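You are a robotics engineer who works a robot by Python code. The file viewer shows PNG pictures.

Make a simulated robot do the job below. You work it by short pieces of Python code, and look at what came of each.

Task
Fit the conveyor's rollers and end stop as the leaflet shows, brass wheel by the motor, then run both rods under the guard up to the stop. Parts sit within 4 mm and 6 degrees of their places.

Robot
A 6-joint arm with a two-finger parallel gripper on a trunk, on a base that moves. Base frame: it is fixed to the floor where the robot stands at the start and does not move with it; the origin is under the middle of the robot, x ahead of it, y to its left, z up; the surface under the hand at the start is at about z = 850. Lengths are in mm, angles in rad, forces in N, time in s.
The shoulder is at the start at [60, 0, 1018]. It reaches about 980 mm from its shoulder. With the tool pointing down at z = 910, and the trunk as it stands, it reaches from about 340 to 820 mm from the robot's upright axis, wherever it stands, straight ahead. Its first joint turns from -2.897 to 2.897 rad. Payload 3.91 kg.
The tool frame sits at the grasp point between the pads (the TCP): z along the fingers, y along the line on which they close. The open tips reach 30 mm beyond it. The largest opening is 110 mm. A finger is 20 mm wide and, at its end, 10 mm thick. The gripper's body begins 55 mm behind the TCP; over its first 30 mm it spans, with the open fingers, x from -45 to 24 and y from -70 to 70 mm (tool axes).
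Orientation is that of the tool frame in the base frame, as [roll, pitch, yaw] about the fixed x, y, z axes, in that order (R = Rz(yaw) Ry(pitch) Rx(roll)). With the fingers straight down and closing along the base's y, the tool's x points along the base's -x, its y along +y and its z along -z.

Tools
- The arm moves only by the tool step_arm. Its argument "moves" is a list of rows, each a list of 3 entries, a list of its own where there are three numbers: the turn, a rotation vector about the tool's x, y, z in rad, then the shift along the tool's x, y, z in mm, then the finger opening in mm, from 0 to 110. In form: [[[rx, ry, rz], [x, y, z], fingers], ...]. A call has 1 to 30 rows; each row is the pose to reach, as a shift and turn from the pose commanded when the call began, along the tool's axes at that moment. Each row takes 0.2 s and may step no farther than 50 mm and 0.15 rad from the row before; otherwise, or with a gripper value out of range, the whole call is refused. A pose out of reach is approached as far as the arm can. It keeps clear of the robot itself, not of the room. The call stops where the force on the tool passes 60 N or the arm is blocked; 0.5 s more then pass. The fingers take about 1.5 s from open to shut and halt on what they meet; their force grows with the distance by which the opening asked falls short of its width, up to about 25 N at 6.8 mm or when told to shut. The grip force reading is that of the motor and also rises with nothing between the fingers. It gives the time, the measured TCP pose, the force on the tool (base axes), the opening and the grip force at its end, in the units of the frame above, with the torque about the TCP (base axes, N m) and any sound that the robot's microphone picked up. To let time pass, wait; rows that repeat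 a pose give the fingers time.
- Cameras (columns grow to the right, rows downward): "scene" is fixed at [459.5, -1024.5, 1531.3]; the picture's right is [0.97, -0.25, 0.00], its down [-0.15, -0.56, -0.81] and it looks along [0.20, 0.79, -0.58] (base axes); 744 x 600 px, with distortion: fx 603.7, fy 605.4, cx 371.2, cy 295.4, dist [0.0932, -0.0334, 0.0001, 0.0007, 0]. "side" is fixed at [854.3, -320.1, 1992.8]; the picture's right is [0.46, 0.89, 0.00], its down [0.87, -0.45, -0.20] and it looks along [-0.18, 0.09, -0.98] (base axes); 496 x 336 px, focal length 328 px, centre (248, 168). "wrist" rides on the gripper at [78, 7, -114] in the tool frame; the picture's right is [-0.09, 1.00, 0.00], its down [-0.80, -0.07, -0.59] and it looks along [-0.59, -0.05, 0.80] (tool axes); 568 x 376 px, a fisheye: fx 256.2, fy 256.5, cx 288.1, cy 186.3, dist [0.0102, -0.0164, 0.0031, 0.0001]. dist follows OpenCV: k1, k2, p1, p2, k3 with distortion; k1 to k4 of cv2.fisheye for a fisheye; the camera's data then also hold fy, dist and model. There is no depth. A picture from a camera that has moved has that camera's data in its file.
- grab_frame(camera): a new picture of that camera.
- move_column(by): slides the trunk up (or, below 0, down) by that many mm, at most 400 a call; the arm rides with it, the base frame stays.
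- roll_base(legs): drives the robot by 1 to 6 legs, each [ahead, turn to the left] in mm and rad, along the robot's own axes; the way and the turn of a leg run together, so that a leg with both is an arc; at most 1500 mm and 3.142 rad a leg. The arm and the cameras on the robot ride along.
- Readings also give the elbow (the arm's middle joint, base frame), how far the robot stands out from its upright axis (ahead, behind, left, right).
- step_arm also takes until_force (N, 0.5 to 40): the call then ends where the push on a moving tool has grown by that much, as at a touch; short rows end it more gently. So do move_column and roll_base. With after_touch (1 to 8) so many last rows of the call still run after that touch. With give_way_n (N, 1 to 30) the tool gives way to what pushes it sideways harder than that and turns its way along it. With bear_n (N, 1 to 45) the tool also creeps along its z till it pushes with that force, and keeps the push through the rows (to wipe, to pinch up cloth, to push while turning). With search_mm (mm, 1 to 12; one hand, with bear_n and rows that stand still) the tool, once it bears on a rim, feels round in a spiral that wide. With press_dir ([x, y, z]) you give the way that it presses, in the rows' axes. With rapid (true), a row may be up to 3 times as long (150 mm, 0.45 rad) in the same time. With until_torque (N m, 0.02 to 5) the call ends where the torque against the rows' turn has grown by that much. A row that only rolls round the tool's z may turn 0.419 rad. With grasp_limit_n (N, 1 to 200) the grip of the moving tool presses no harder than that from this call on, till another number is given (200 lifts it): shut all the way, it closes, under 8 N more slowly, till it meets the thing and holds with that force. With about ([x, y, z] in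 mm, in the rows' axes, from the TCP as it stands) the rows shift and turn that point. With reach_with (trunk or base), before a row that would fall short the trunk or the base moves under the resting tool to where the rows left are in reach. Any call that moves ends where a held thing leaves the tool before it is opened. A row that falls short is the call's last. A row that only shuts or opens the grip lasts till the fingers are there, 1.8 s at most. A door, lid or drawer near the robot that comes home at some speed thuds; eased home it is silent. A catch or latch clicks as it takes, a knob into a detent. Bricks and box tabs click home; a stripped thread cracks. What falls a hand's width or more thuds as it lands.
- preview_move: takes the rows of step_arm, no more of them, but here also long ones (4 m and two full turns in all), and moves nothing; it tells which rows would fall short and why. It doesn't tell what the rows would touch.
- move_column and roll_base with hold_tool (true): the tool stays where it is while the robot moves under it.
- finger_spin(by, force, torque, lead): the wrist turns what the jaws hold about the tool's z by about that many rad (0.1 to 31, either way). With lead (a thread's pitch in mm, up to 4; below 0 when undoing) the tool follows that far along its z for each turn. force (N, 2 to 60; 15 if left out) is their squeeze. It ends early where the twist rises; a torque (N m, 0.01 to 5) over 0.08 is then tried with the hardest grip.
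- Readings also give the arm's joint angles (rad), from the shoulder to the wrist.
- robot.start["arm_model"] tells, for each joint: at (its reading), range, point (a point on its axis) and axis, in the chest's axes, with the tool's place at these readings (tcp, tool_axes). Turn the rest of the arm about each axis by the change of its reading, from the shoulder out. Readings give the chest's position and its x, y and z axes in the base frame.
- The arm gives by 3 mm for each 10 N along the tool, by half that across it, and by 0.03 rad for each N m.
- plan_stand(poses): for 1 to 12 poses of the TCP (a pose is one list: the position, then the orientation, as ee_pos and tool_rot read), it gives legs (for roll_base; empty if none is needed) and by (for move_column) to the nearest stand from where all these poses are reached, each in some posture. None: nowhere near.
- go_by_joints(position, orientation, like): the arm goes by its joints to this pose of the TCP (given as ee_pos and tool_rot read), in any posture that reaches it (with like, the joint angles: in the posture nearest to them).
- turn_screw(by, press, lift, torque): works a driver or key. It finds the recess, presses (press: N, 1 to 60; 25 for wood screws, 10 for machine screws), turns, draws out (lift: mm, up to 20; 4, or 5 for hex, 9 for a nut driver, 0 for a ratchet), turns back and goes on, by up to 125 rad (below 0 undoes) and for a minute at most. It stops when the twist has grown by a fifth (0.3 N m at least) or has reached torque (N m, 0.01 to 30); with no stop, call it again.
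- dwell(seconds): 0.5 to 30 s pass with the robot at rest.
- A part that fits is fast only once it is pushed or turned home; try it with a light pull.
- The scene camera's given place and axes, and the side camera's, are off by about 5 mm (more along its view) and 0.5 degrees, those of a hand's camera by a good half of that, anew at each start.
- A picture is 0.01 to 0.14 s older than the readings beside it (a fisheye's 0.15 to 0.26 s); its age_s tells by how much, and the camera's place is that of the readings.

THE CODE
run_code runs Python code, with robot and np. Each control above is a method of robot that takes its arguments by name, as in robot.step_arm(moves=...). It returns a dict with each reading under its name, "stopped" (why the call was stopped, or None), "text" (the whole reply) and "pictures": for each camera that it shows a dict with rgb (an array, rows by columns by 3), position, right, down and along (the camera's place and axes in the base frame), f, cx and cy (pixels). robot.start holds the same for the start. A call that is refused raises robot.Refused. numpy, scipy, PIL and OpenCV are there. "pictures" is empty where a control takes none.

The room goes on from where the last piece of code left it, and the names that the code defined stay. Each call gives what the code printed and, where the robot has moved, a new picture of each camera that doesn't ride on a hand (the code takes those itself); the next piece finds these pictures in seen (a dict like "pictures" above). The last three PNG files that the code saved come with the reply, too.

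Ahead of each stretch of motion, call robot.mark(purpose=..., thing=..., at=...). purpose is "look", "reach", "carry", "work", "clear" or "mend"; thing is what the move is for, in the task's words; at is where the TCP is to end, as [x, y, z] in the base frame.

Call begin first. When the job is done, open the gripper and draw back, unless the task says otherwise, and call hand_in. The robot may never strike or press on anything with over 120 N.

Request:
begin()

```text
The code runs in /workdir/runs/start0.
clock: 0.0
ee_pos: [372.2, -212.4, 1209.5]
tool_rot: [3.141, -0.001, -3.141]
force: [0.0, 0.9, 0.4]
ft_torque: [-0.02, 0.02, 0.02]
width: 110.1
grasp_force: 0.1
joint angles: [0.599, -0.079, 0.0, 1.766, 0.0, 1.452, -0.599]
elbow: [63.6, -6.5, 1419.3]
trunk travel left (down, up): [-443.0, 167.0]
robot x, y, heading: [0.8, -1.6, -0.007]
stands out: [427.0, 260.0, 263.0, 283.0]
chest position: [-0.9, 0.1, 1018.6]
chest axes: [[1.0, 0.0, 0.0], [0.0, 1.0, 0.0], [0.0, 0.0, 1.0]]
at 0 s; pictures: scene, side
```

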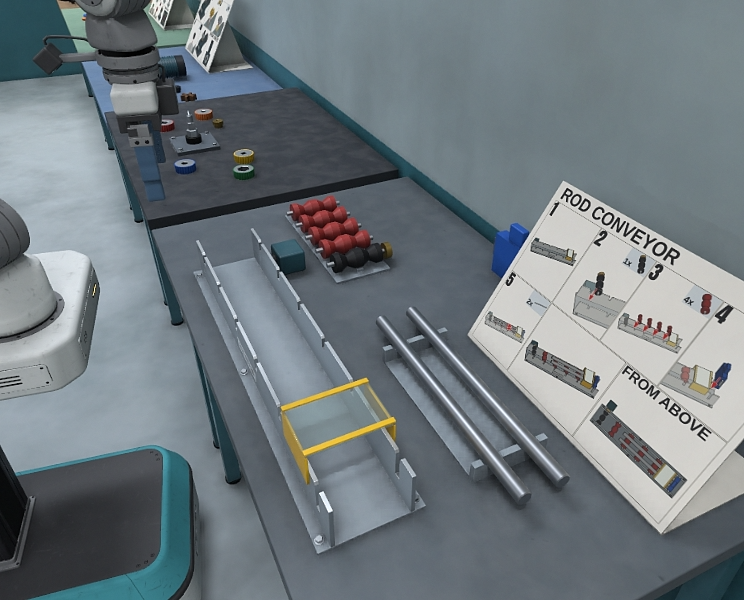

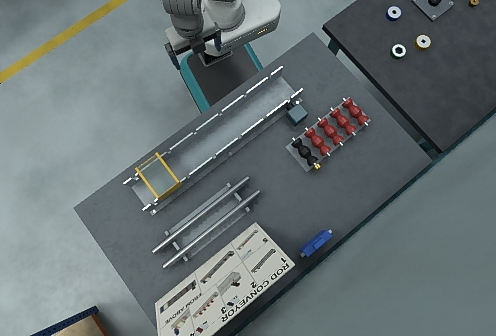

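```python
import cv2, numpy as np
from PIL import Image
print(robot.start.keys())
print(robot.start['arm_model'])
for k,v in robot.start['pictures'].items():
    print(k,{a:b for a,b in v.items() if a!='rgb'})
def save(name,a): Image.fromarray(a).save(name)
def crop(p,x0,y0,x1,y1,s,name):
    a=p['rgb'] if isinstance(p,dict) else p
    c=cv2.resize(a[y0:y1,x0:x1],None,fx=s,fy=s,interpolation=cv2.INTER_CUBIC)
    save(name,c); return c
S=robot.start['pictures']
crop(S['scene'],460,170,744,540,4,'a.png')
w=robot.grab_frame(camera='wrist')
print(w['text'])
print({a:b for a,b in w['pictures']['wrist'].items() if a!='rgb'})
crop(w['pictures']['wrist'],0,0,568,376,2,'b.png')
crop(S['side'],60,20,440,336,4,'c.png')
```

```text
dict_keys(['stopped', 'text', 'clock', 'ee_pos', 'tool_rot', 'force', 'ft_torque', 'width', 'grasp_force', 'joint angles', 'elbow', 'trunk travel left (down, up)', 'robot x, y, heading', 'stands out', 'chest position', 'chest axes', 'pictures', 'arm_model'])
{'at': [0.59812, -0.07784, 0.0, 1.7668, 0.0, 1.45264, -0.59812], 'range': [[-2.86234, 2.86234], [-1.46608, 2.05949], [0.0, 0.0], [0.03491, 2.56563], [-2.86234, 2.86234], [-2.00713, 2.00713], [-3.00197, 3.00197]], 'point': [[60.0, 0.0, -159.8], [60.0, 0.0, 0.2], [52.2, 5.3, 119.8], [65.4, -3.7, 401.9], [166.2, -72.4, 425.5], [372.7, -213.1, 395.8], [372.7, -213.1, 325.8]], 'axis': [[0.0, 0.0, -1.0], [0.5631, 0.8264, 0.0], [0.0, 0.0, 0.0], [0.5631, 0.8264, 0.0], [0.8206, -0.5592, -0.1179], [0.5631, 0.8264, 0.0], [0.0, 0.0, -1.0]], 'slides': [False, False, False, False, False, False, False], 'tcp': [372.7, -213.1, 190.8], 'tool_axes': [[-1.0, 0.0, 0.0], [0.0, 1.0, 0.0], [0.0, 0.0, -1.0]]}
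scene {'position': array([  459.5, -1024.5,  1531.3]), 'right': array([ 0.9678, -0.2519,  0.    ]), 'down': array([-0.1463, -0.5621, -0.814 ]), 'along': array([ 0.205 ,  0.7878, -0.5809]), 'f': 603.7, 'cx': 371.2, 'cy': 295.4, 'fy': 605.4, 'dist': array([ 0.0932, -0.0334,  0.0001,  0.0007,  0.    ]), 'model': 'radial', 'age_s': 0.1}
wrist {'position': array([ 294.2, -207.8, 1323.9]), 'right': array([8.780e-02, 9.961e-01, 6.000e-04]), 'down': array([ 0.801 , -0.071 ,  0.5944]), 'along': array([ 0.5921, -0.0517, -0.8042]), 'f': 256.2, 'cx': 288.1, 'cy': 186.3, 'fy': 256.5, 'dist': array([ 0.0102, -0.0164,  0.0031,  0.0001]), 'model': 'fisheye', 'age_s': 0.191}
side {'position': array([ 854.3, -320.1, 1992.8]), 'right': array([0.4612, 0.8873, 0.    ]), 'down': array([ 0.8691, -0.4517, -0.2016]), 'along': array([-0.1789,  0.093 , -0.9795]), 'f': 328.5, 'cx': 248.0, 'cy': 168.0, 'age_s': 0.1}
taken
{'position': array([ 294.2, -207.8, 1323.9]), 'right': array([8.780e-02, 9.961e-01, 6.000e-04]), 'down': array([ 0.801 , -0.071 ,  0.5944]), 'along': array([ 0.5921, -0.0517, -0.8042]), 'f': 256.2, 'cx': 288.1, 'cy': 186.3, 'fy': 256.5, 'dist': array([ 0.0102, -0.0164,  0.0031,  0.0001]), 'model': 'fisheye', 'age_s': 0.191}
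at 0 s; pictures: a.png, b.png, c.png
```

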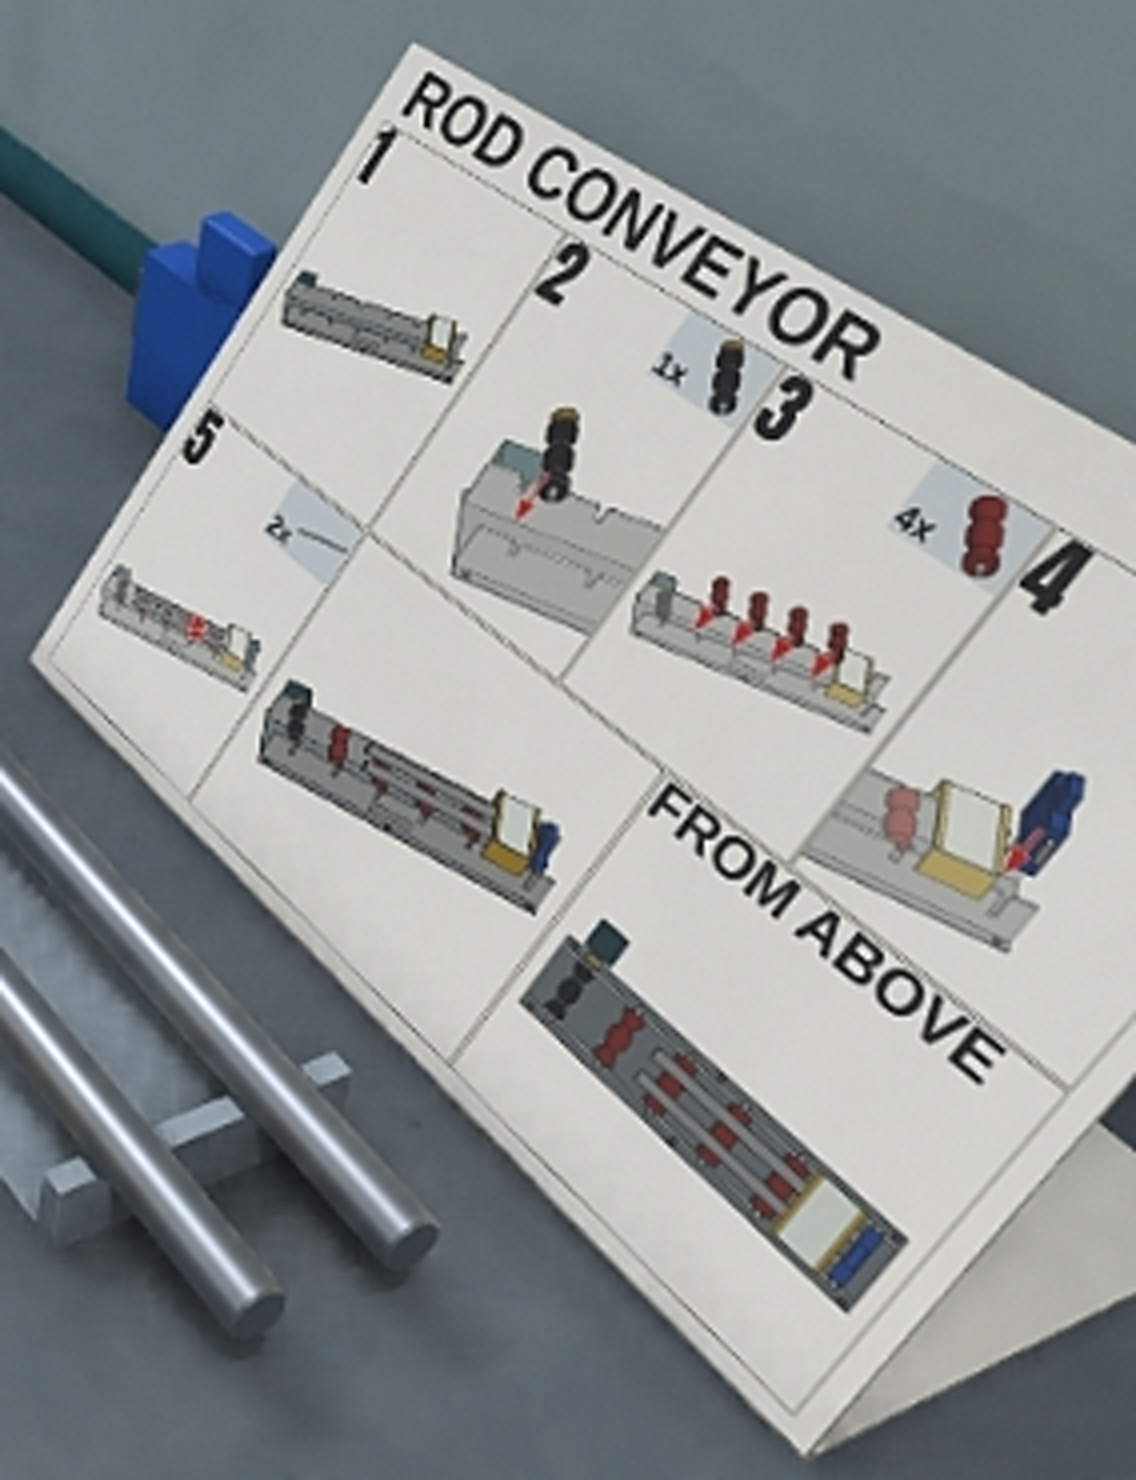

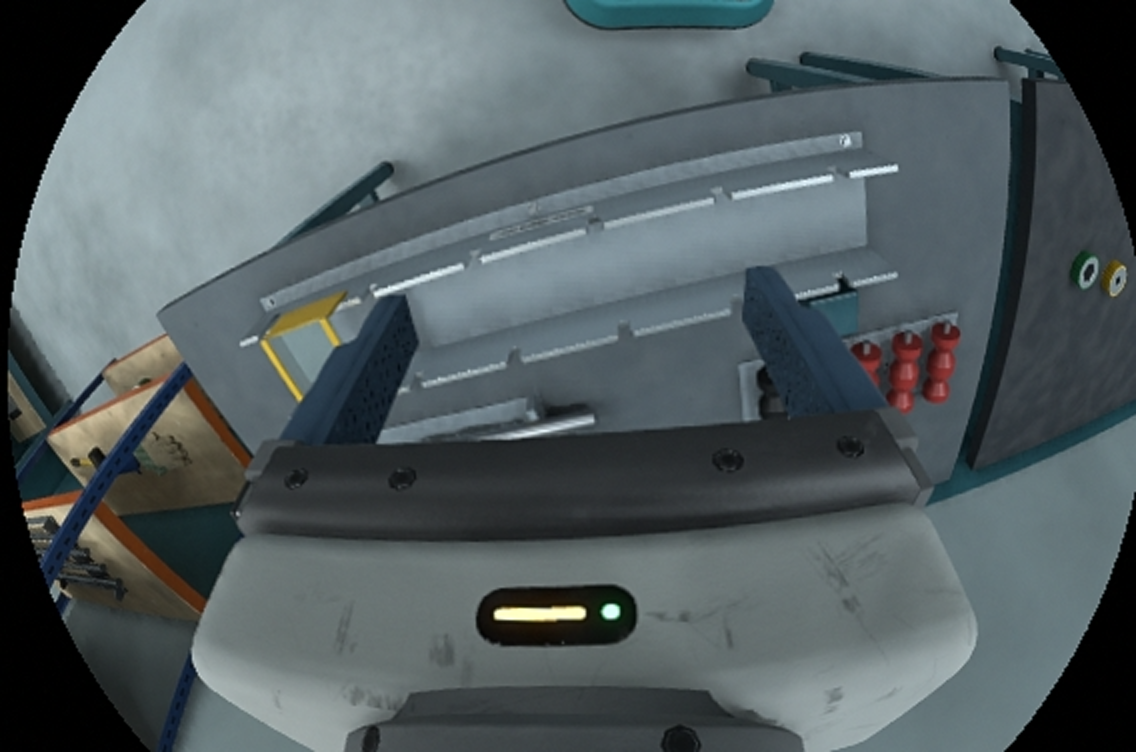

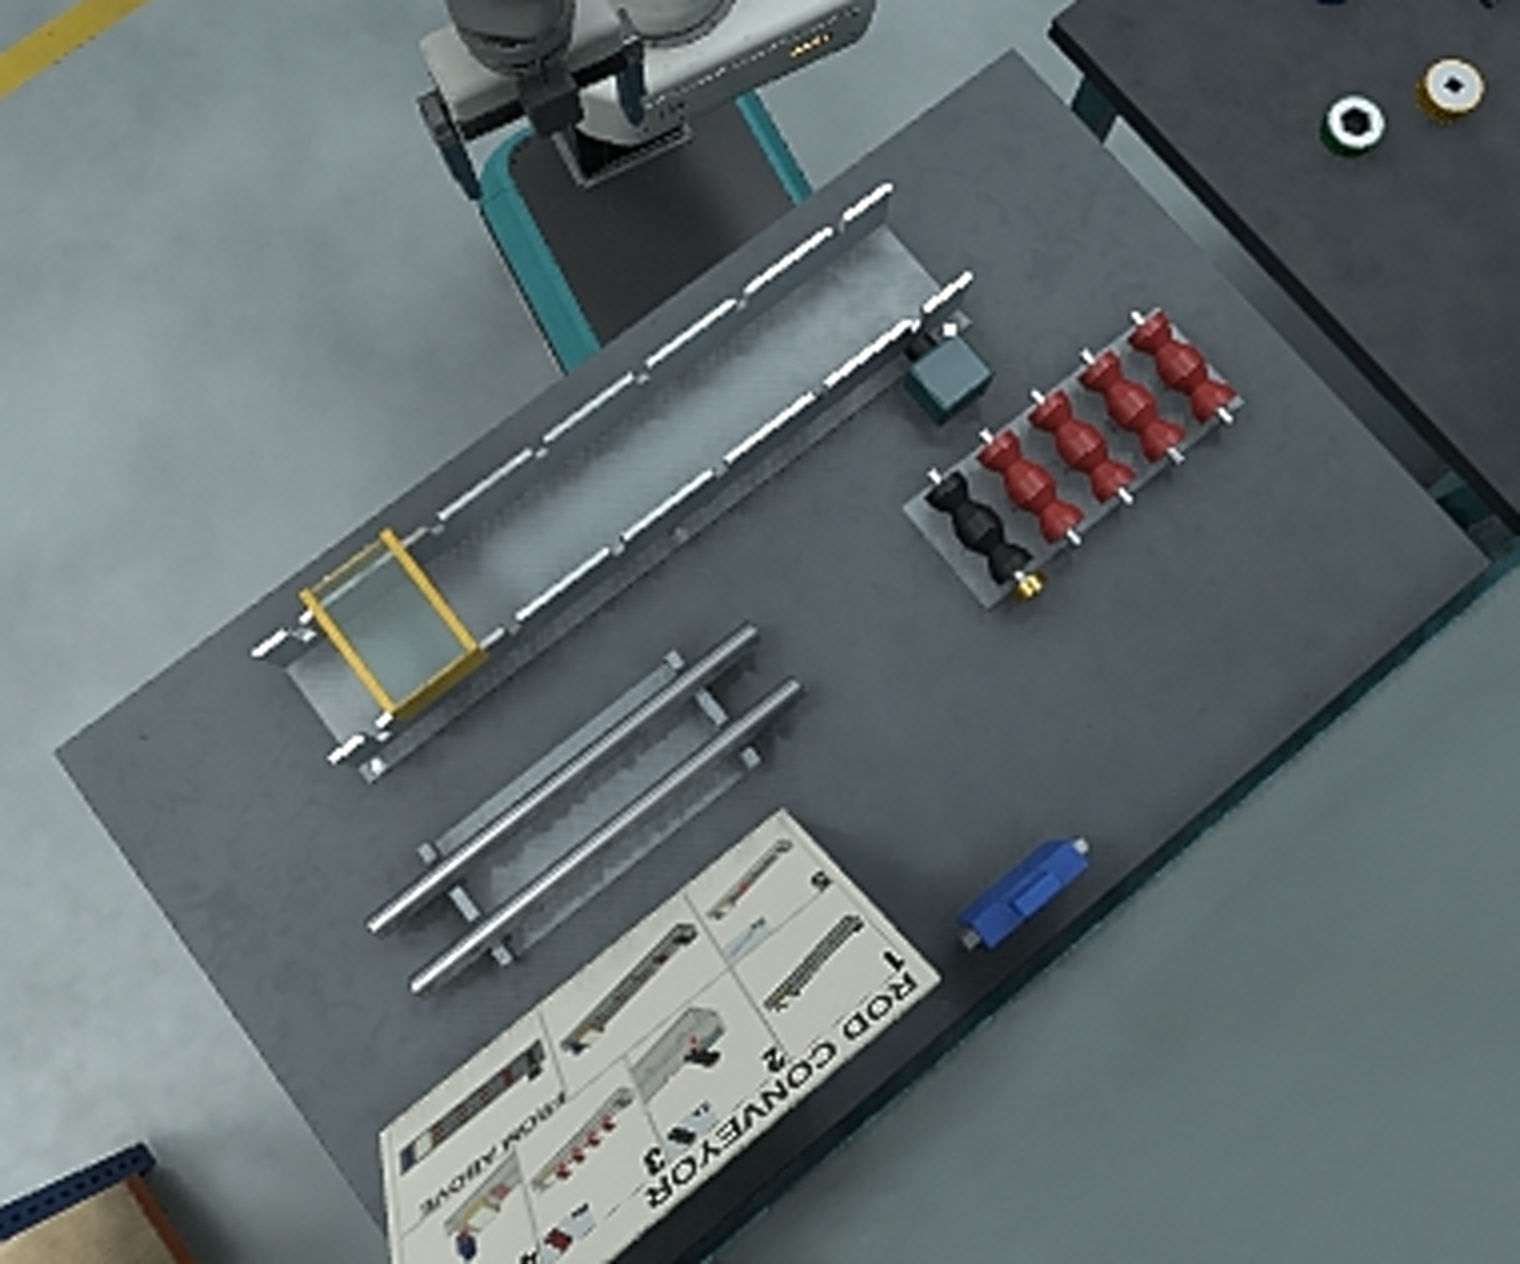

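```python
from scipy.spatial.transform import Rotation as Rot
def Rc(p): return np.array([p['right'],p['down'],p['along']],float)
def Kmat(p): return np.array([[p['f'],0,p['cx']],[0,p.get('fy',p['f']),p['cy']],[0,0,1.]])
def proj(p,X):
    X=np.atleast_2d(np.array(X,float)); c=(X-p['position'])@Rc(p).T
    m=p.get('model')
    if m=='fisheye':
        r=np.hypot(c[:,0],c[:,1]); th=np.arctan2(r,c[:,2]); k=p['dist']
        td=th*(1+k[0]*th**2+k[1]*th**4+k[2]*th**6+k[3]*th**8)
        x=c[:,0]/np.maximum(r,1e-9)*td; y=c[:,1]/np.maximum(r,1e-9)*td
    else:
        x=c[:,0]/c[:,2]; y=c[:,1]/c[:,2]
        if m=='radial':
            k1,k2,p1,p2,k3=p['dist']; r2=x*x+y*y; f=1+k1*r2+k2*r2**2+k3*r2**3
            x,y=x*f+2*p1*x*y+p2*(r2+2*x*x), y*f+p1*(r2+2*y*y)+2*p2*x*y
    return np.stack([p['f']*x+p['cx'],p.get('fy',p['f'])*y+p['cy']],1)
def ray(p,uv):
    m=p.get('model'); x=(uv[0]-p['cx'])/p['f']; y=(uv[1]-p['cy'])/p.get('fy',p['f'])
    if m=='fisheye':
        td=np.hypot(x,y); th=td; k=p['dist']
        for i in range(20): th=td/(1+k[0]*th**2+k[1]*th**4+k[2]*th**6+k[3]*th**8)
        d=np.array([x/td*np.sin(th),y/td*np.sin(th),np.cos(th)])
    elif m=='radial':
        q=cv2.undistortPoints(np.array([[uv]],float),Kmat(p),np.array(p['dist']))[0,0]; d=np.array([q[0],q[1],1])
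    else: d=np.array([x,y,1.])
    d=Rc(p).T@d; return d/np.linalg.norm(d)
def onz(p,uv,z):
    d=ray(p,uv); return p['position']+d*(z-p['position'][2])/d[2]
def tri(*obs):
    A=np.zeros((3,3)); b=np.zeros(3)
    for p,uv in obs:
        d=ray(p,uv); M=np.eye(3)-np.outer(d,d); A+=M; b+=M@p['position']
    X=np.linalg.solve(A,b)
    return X.round(1),[ (proj(p,X)[0]-uv).round(1) for p,uv in obs]
def gcrop(p,x0,y0,x1,y1,s,name,step=10,pts=None,lines=None,gain=1.0):
    a=p['rgb']
    c=cv2.resize(a[y0:y1,x0:x1],None,fx=s,fy=s,interpolation=cv2.INTER_CUBIC)
    c=np.ascontiguousarray(np.clip(c.astype(float)*gain,0,255).astype(np.uint8))
    f=lambda u,v:(int(round((u-x0+.5)*s-.5)),int(round((v-y0+.5)*s-.5)))
    for u in range((x0//step+1)*step,x1,step):
        X=f(u,0)[0]; cv2.line(c,(X,0),(X,8),(255,255,0),1); cv2.putText(c,str(u),(X-12,20),0,0.4,(255,255,0),1)
        for v in range((y0//step+1)*step,y1,step): cv2.circle(c,f(u,v),1,(255,255,0),-1)
    for v in range((y0//step+1)*step,y1,step):
        Y=f(0,v)[1]; cv2.line(c,(0,Y),(8,Y),(255,255,0),1); cv2.putText(c,str(v),(10,Y+4),0,0.4,(255,255,0),1)
    if pts is not None:
        for u,v in proj(p,pts): cv2.circle(c,f(u,v),3,(0,255,0),1)
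    if lines is not None:
        for L in lines:
            L=np.array(L,float)
            P=np.concatenate([np.linspace(L[i],L[i+1],8) for i in range(len(L)-1)])
            q=np.array([f(u,v) for u,v in proj(p,P)],np.int32)
            cv2.polylines(c,[q],False,(0,255,0),1,cv2.LINE_AA)
    if name: save(name,c)
    return c
W0=w['pictures']['wrist']
gcrop(S['scene'],180,185,410,345,6,'a.png')
gcrop(S['scene'],260,365,440,565,6,'b.png')
gcrop(S['side'],270,215,350,275,14,'c.png');
```

```text
at 0 s; pictures: a.png, b.png, c.png
```

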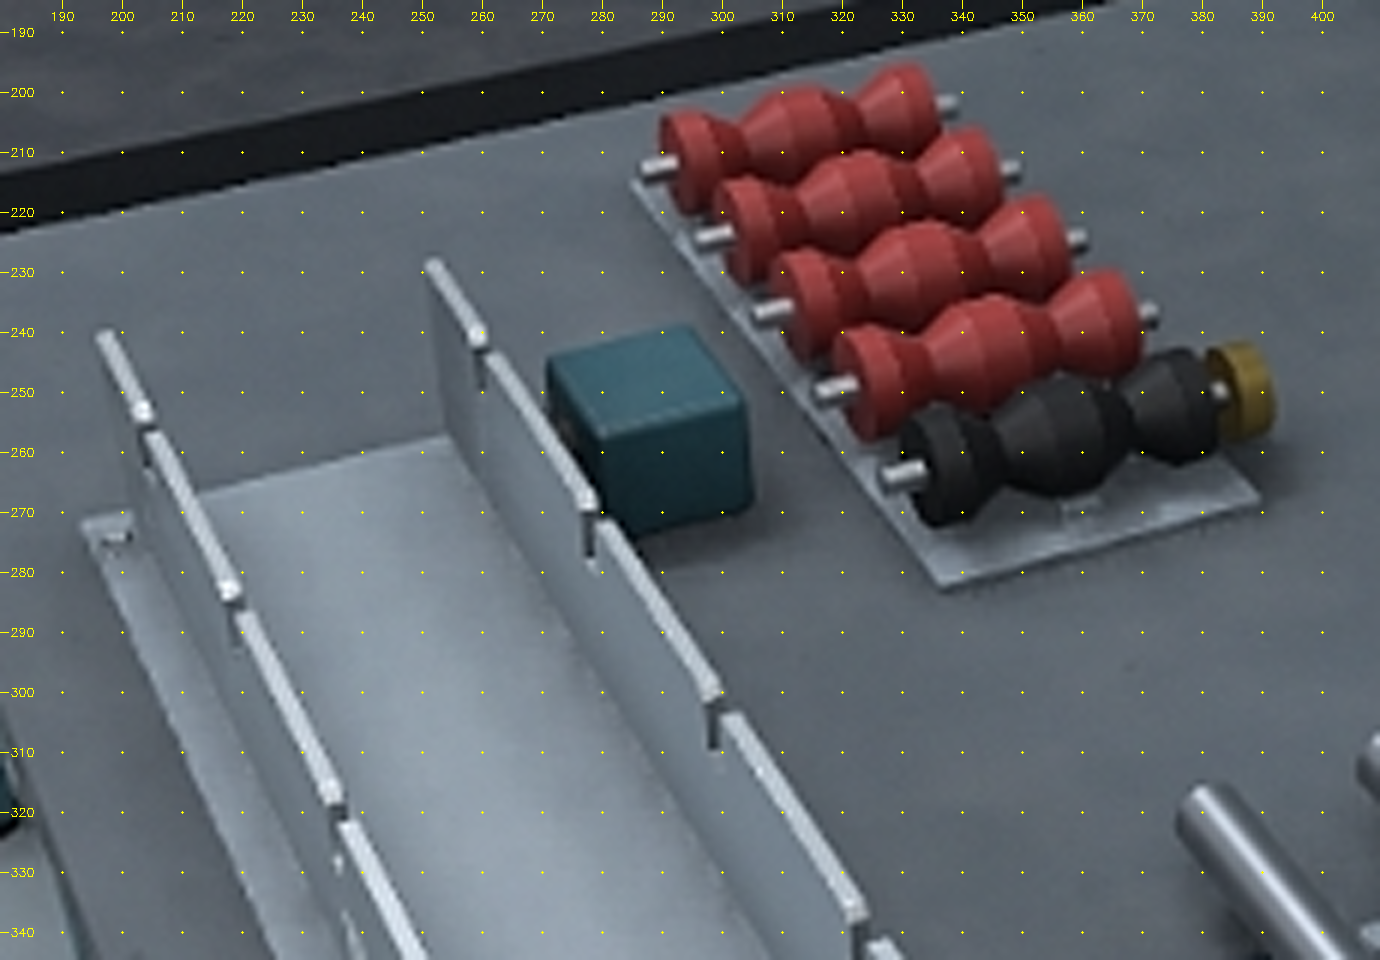

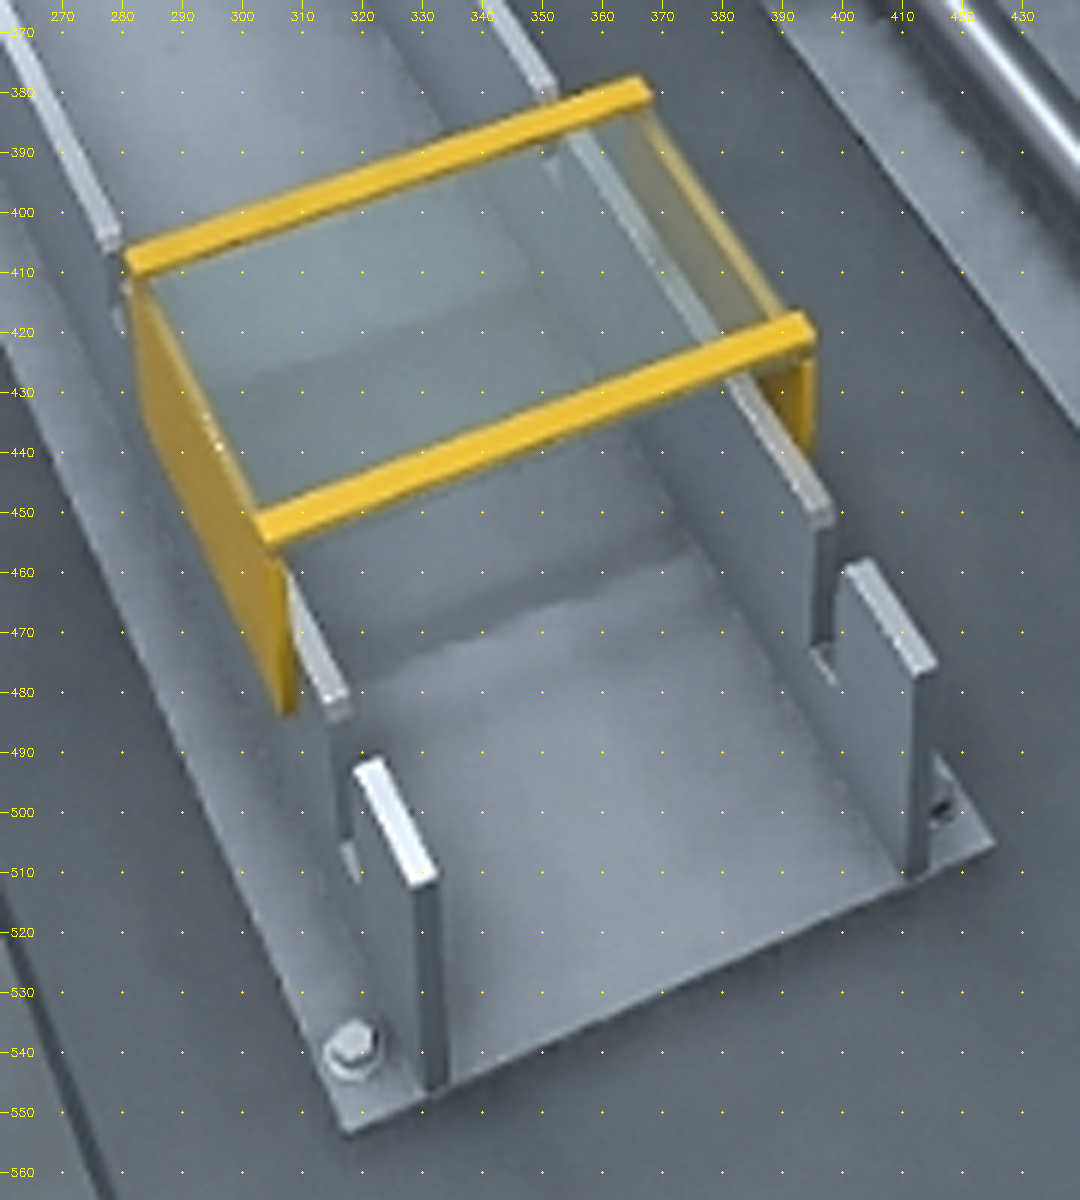

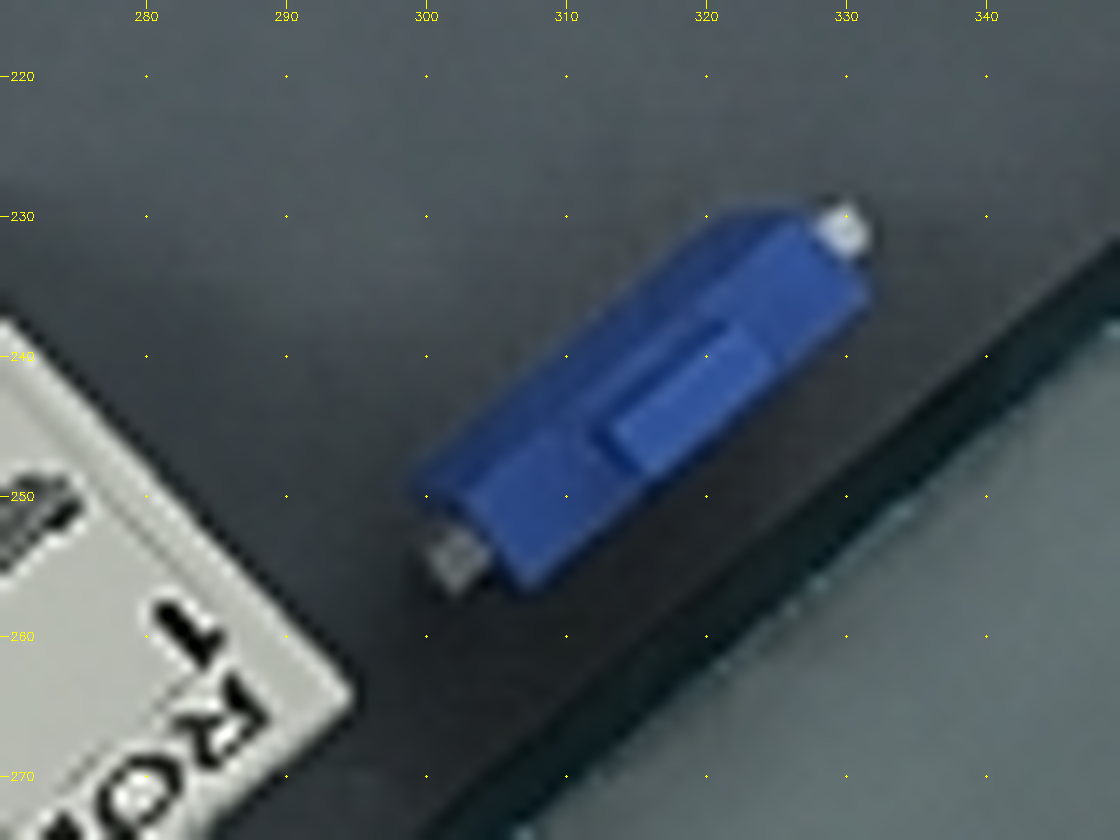

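```python
gcrop(S['side'],210,55,380,180,8,'a.png')
gcrop(S['side'],110,105,275,280,7,'b.png')
gcrop(W0,280,50,490,220,6,'c.png');
```

```text
at 0 s; pictures: a.png, b.png, c.png
```

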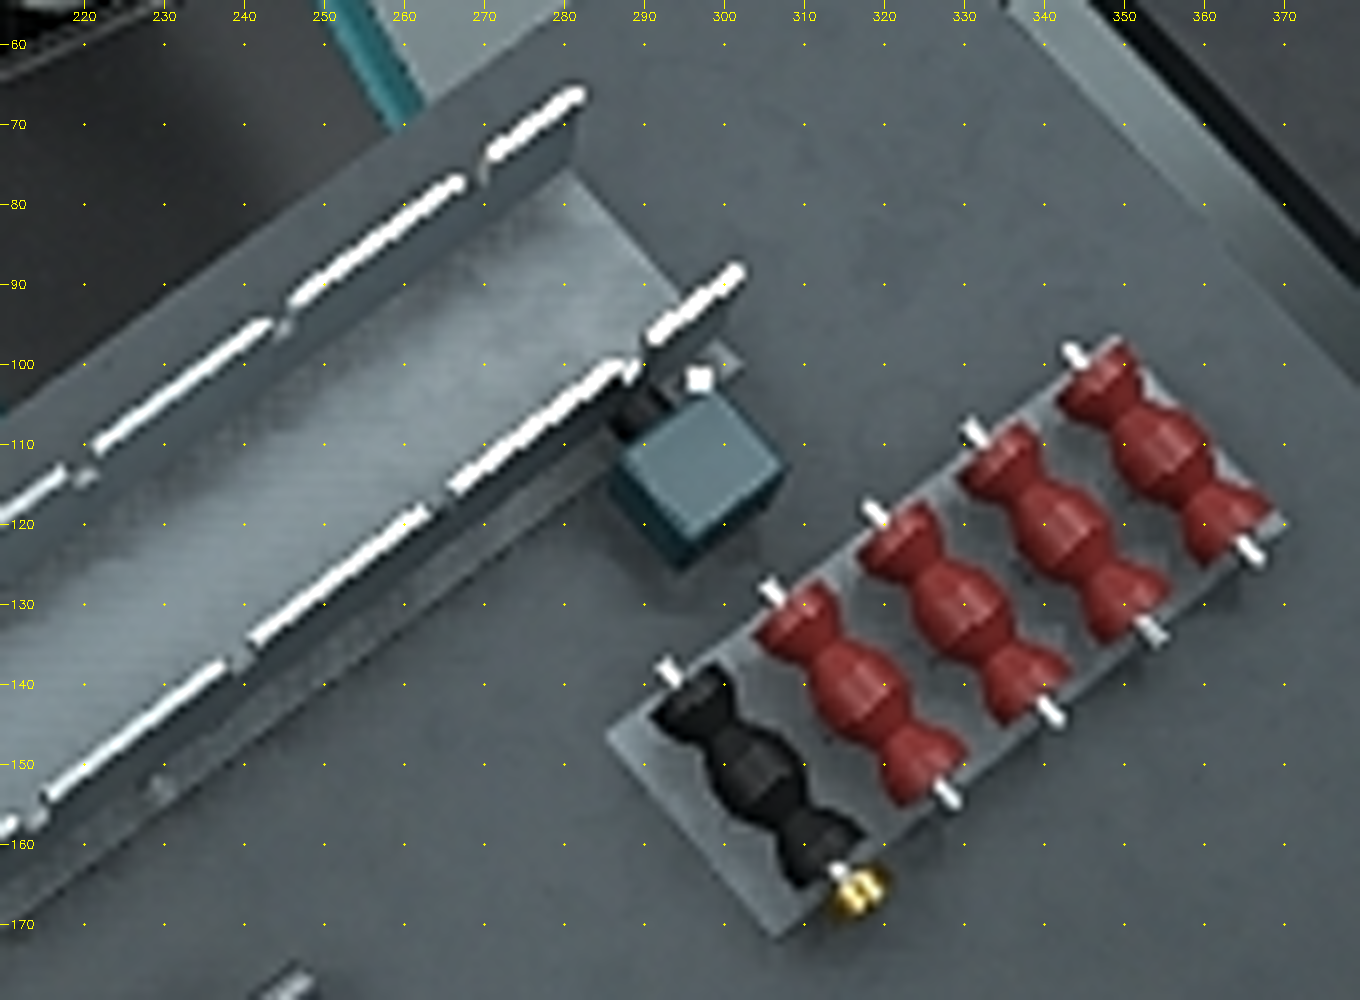

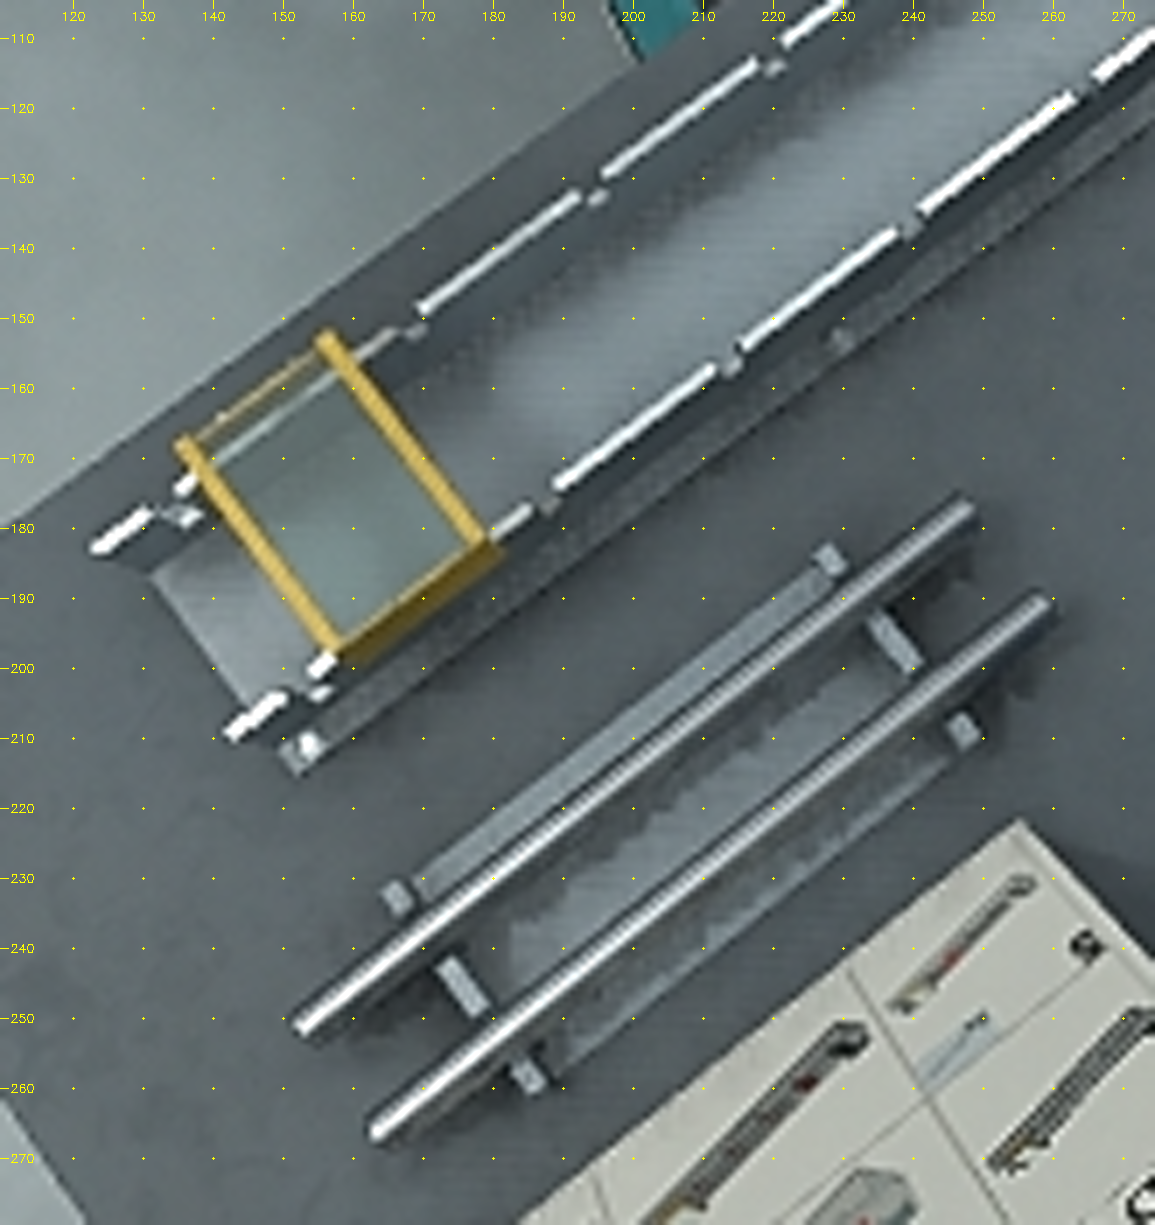

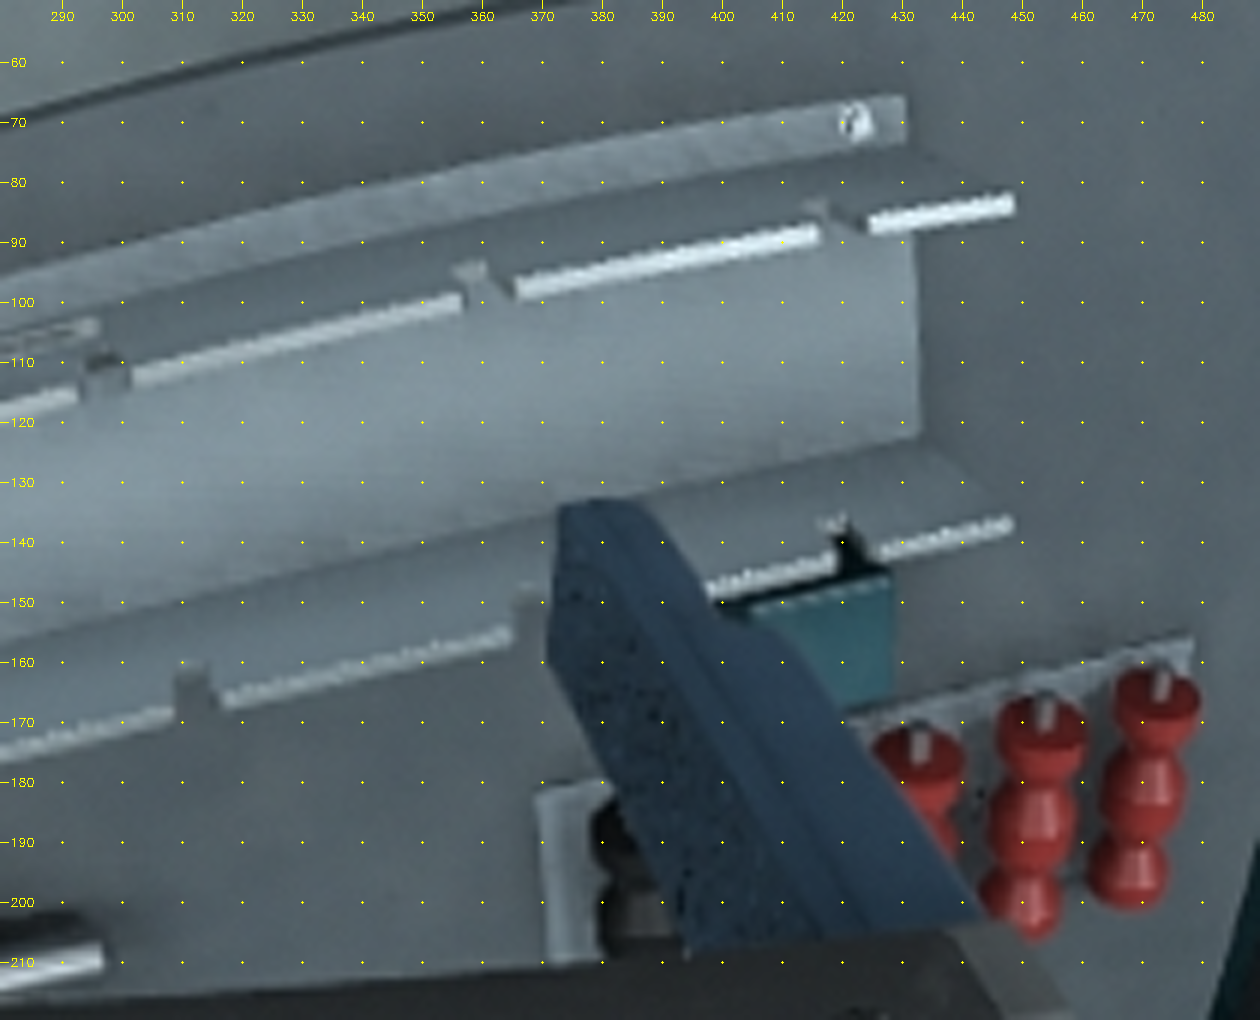

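```python
gcrop(W0,110,90,320,230,6,'a.png')
gcrop(S['scene'],365,295,580,515,6,'b.png')
gcrop(S['scene'],480,210,550,290,12,'c.png');
```

```text
at 0 s; pictures: a.png, b.png, c.png
```

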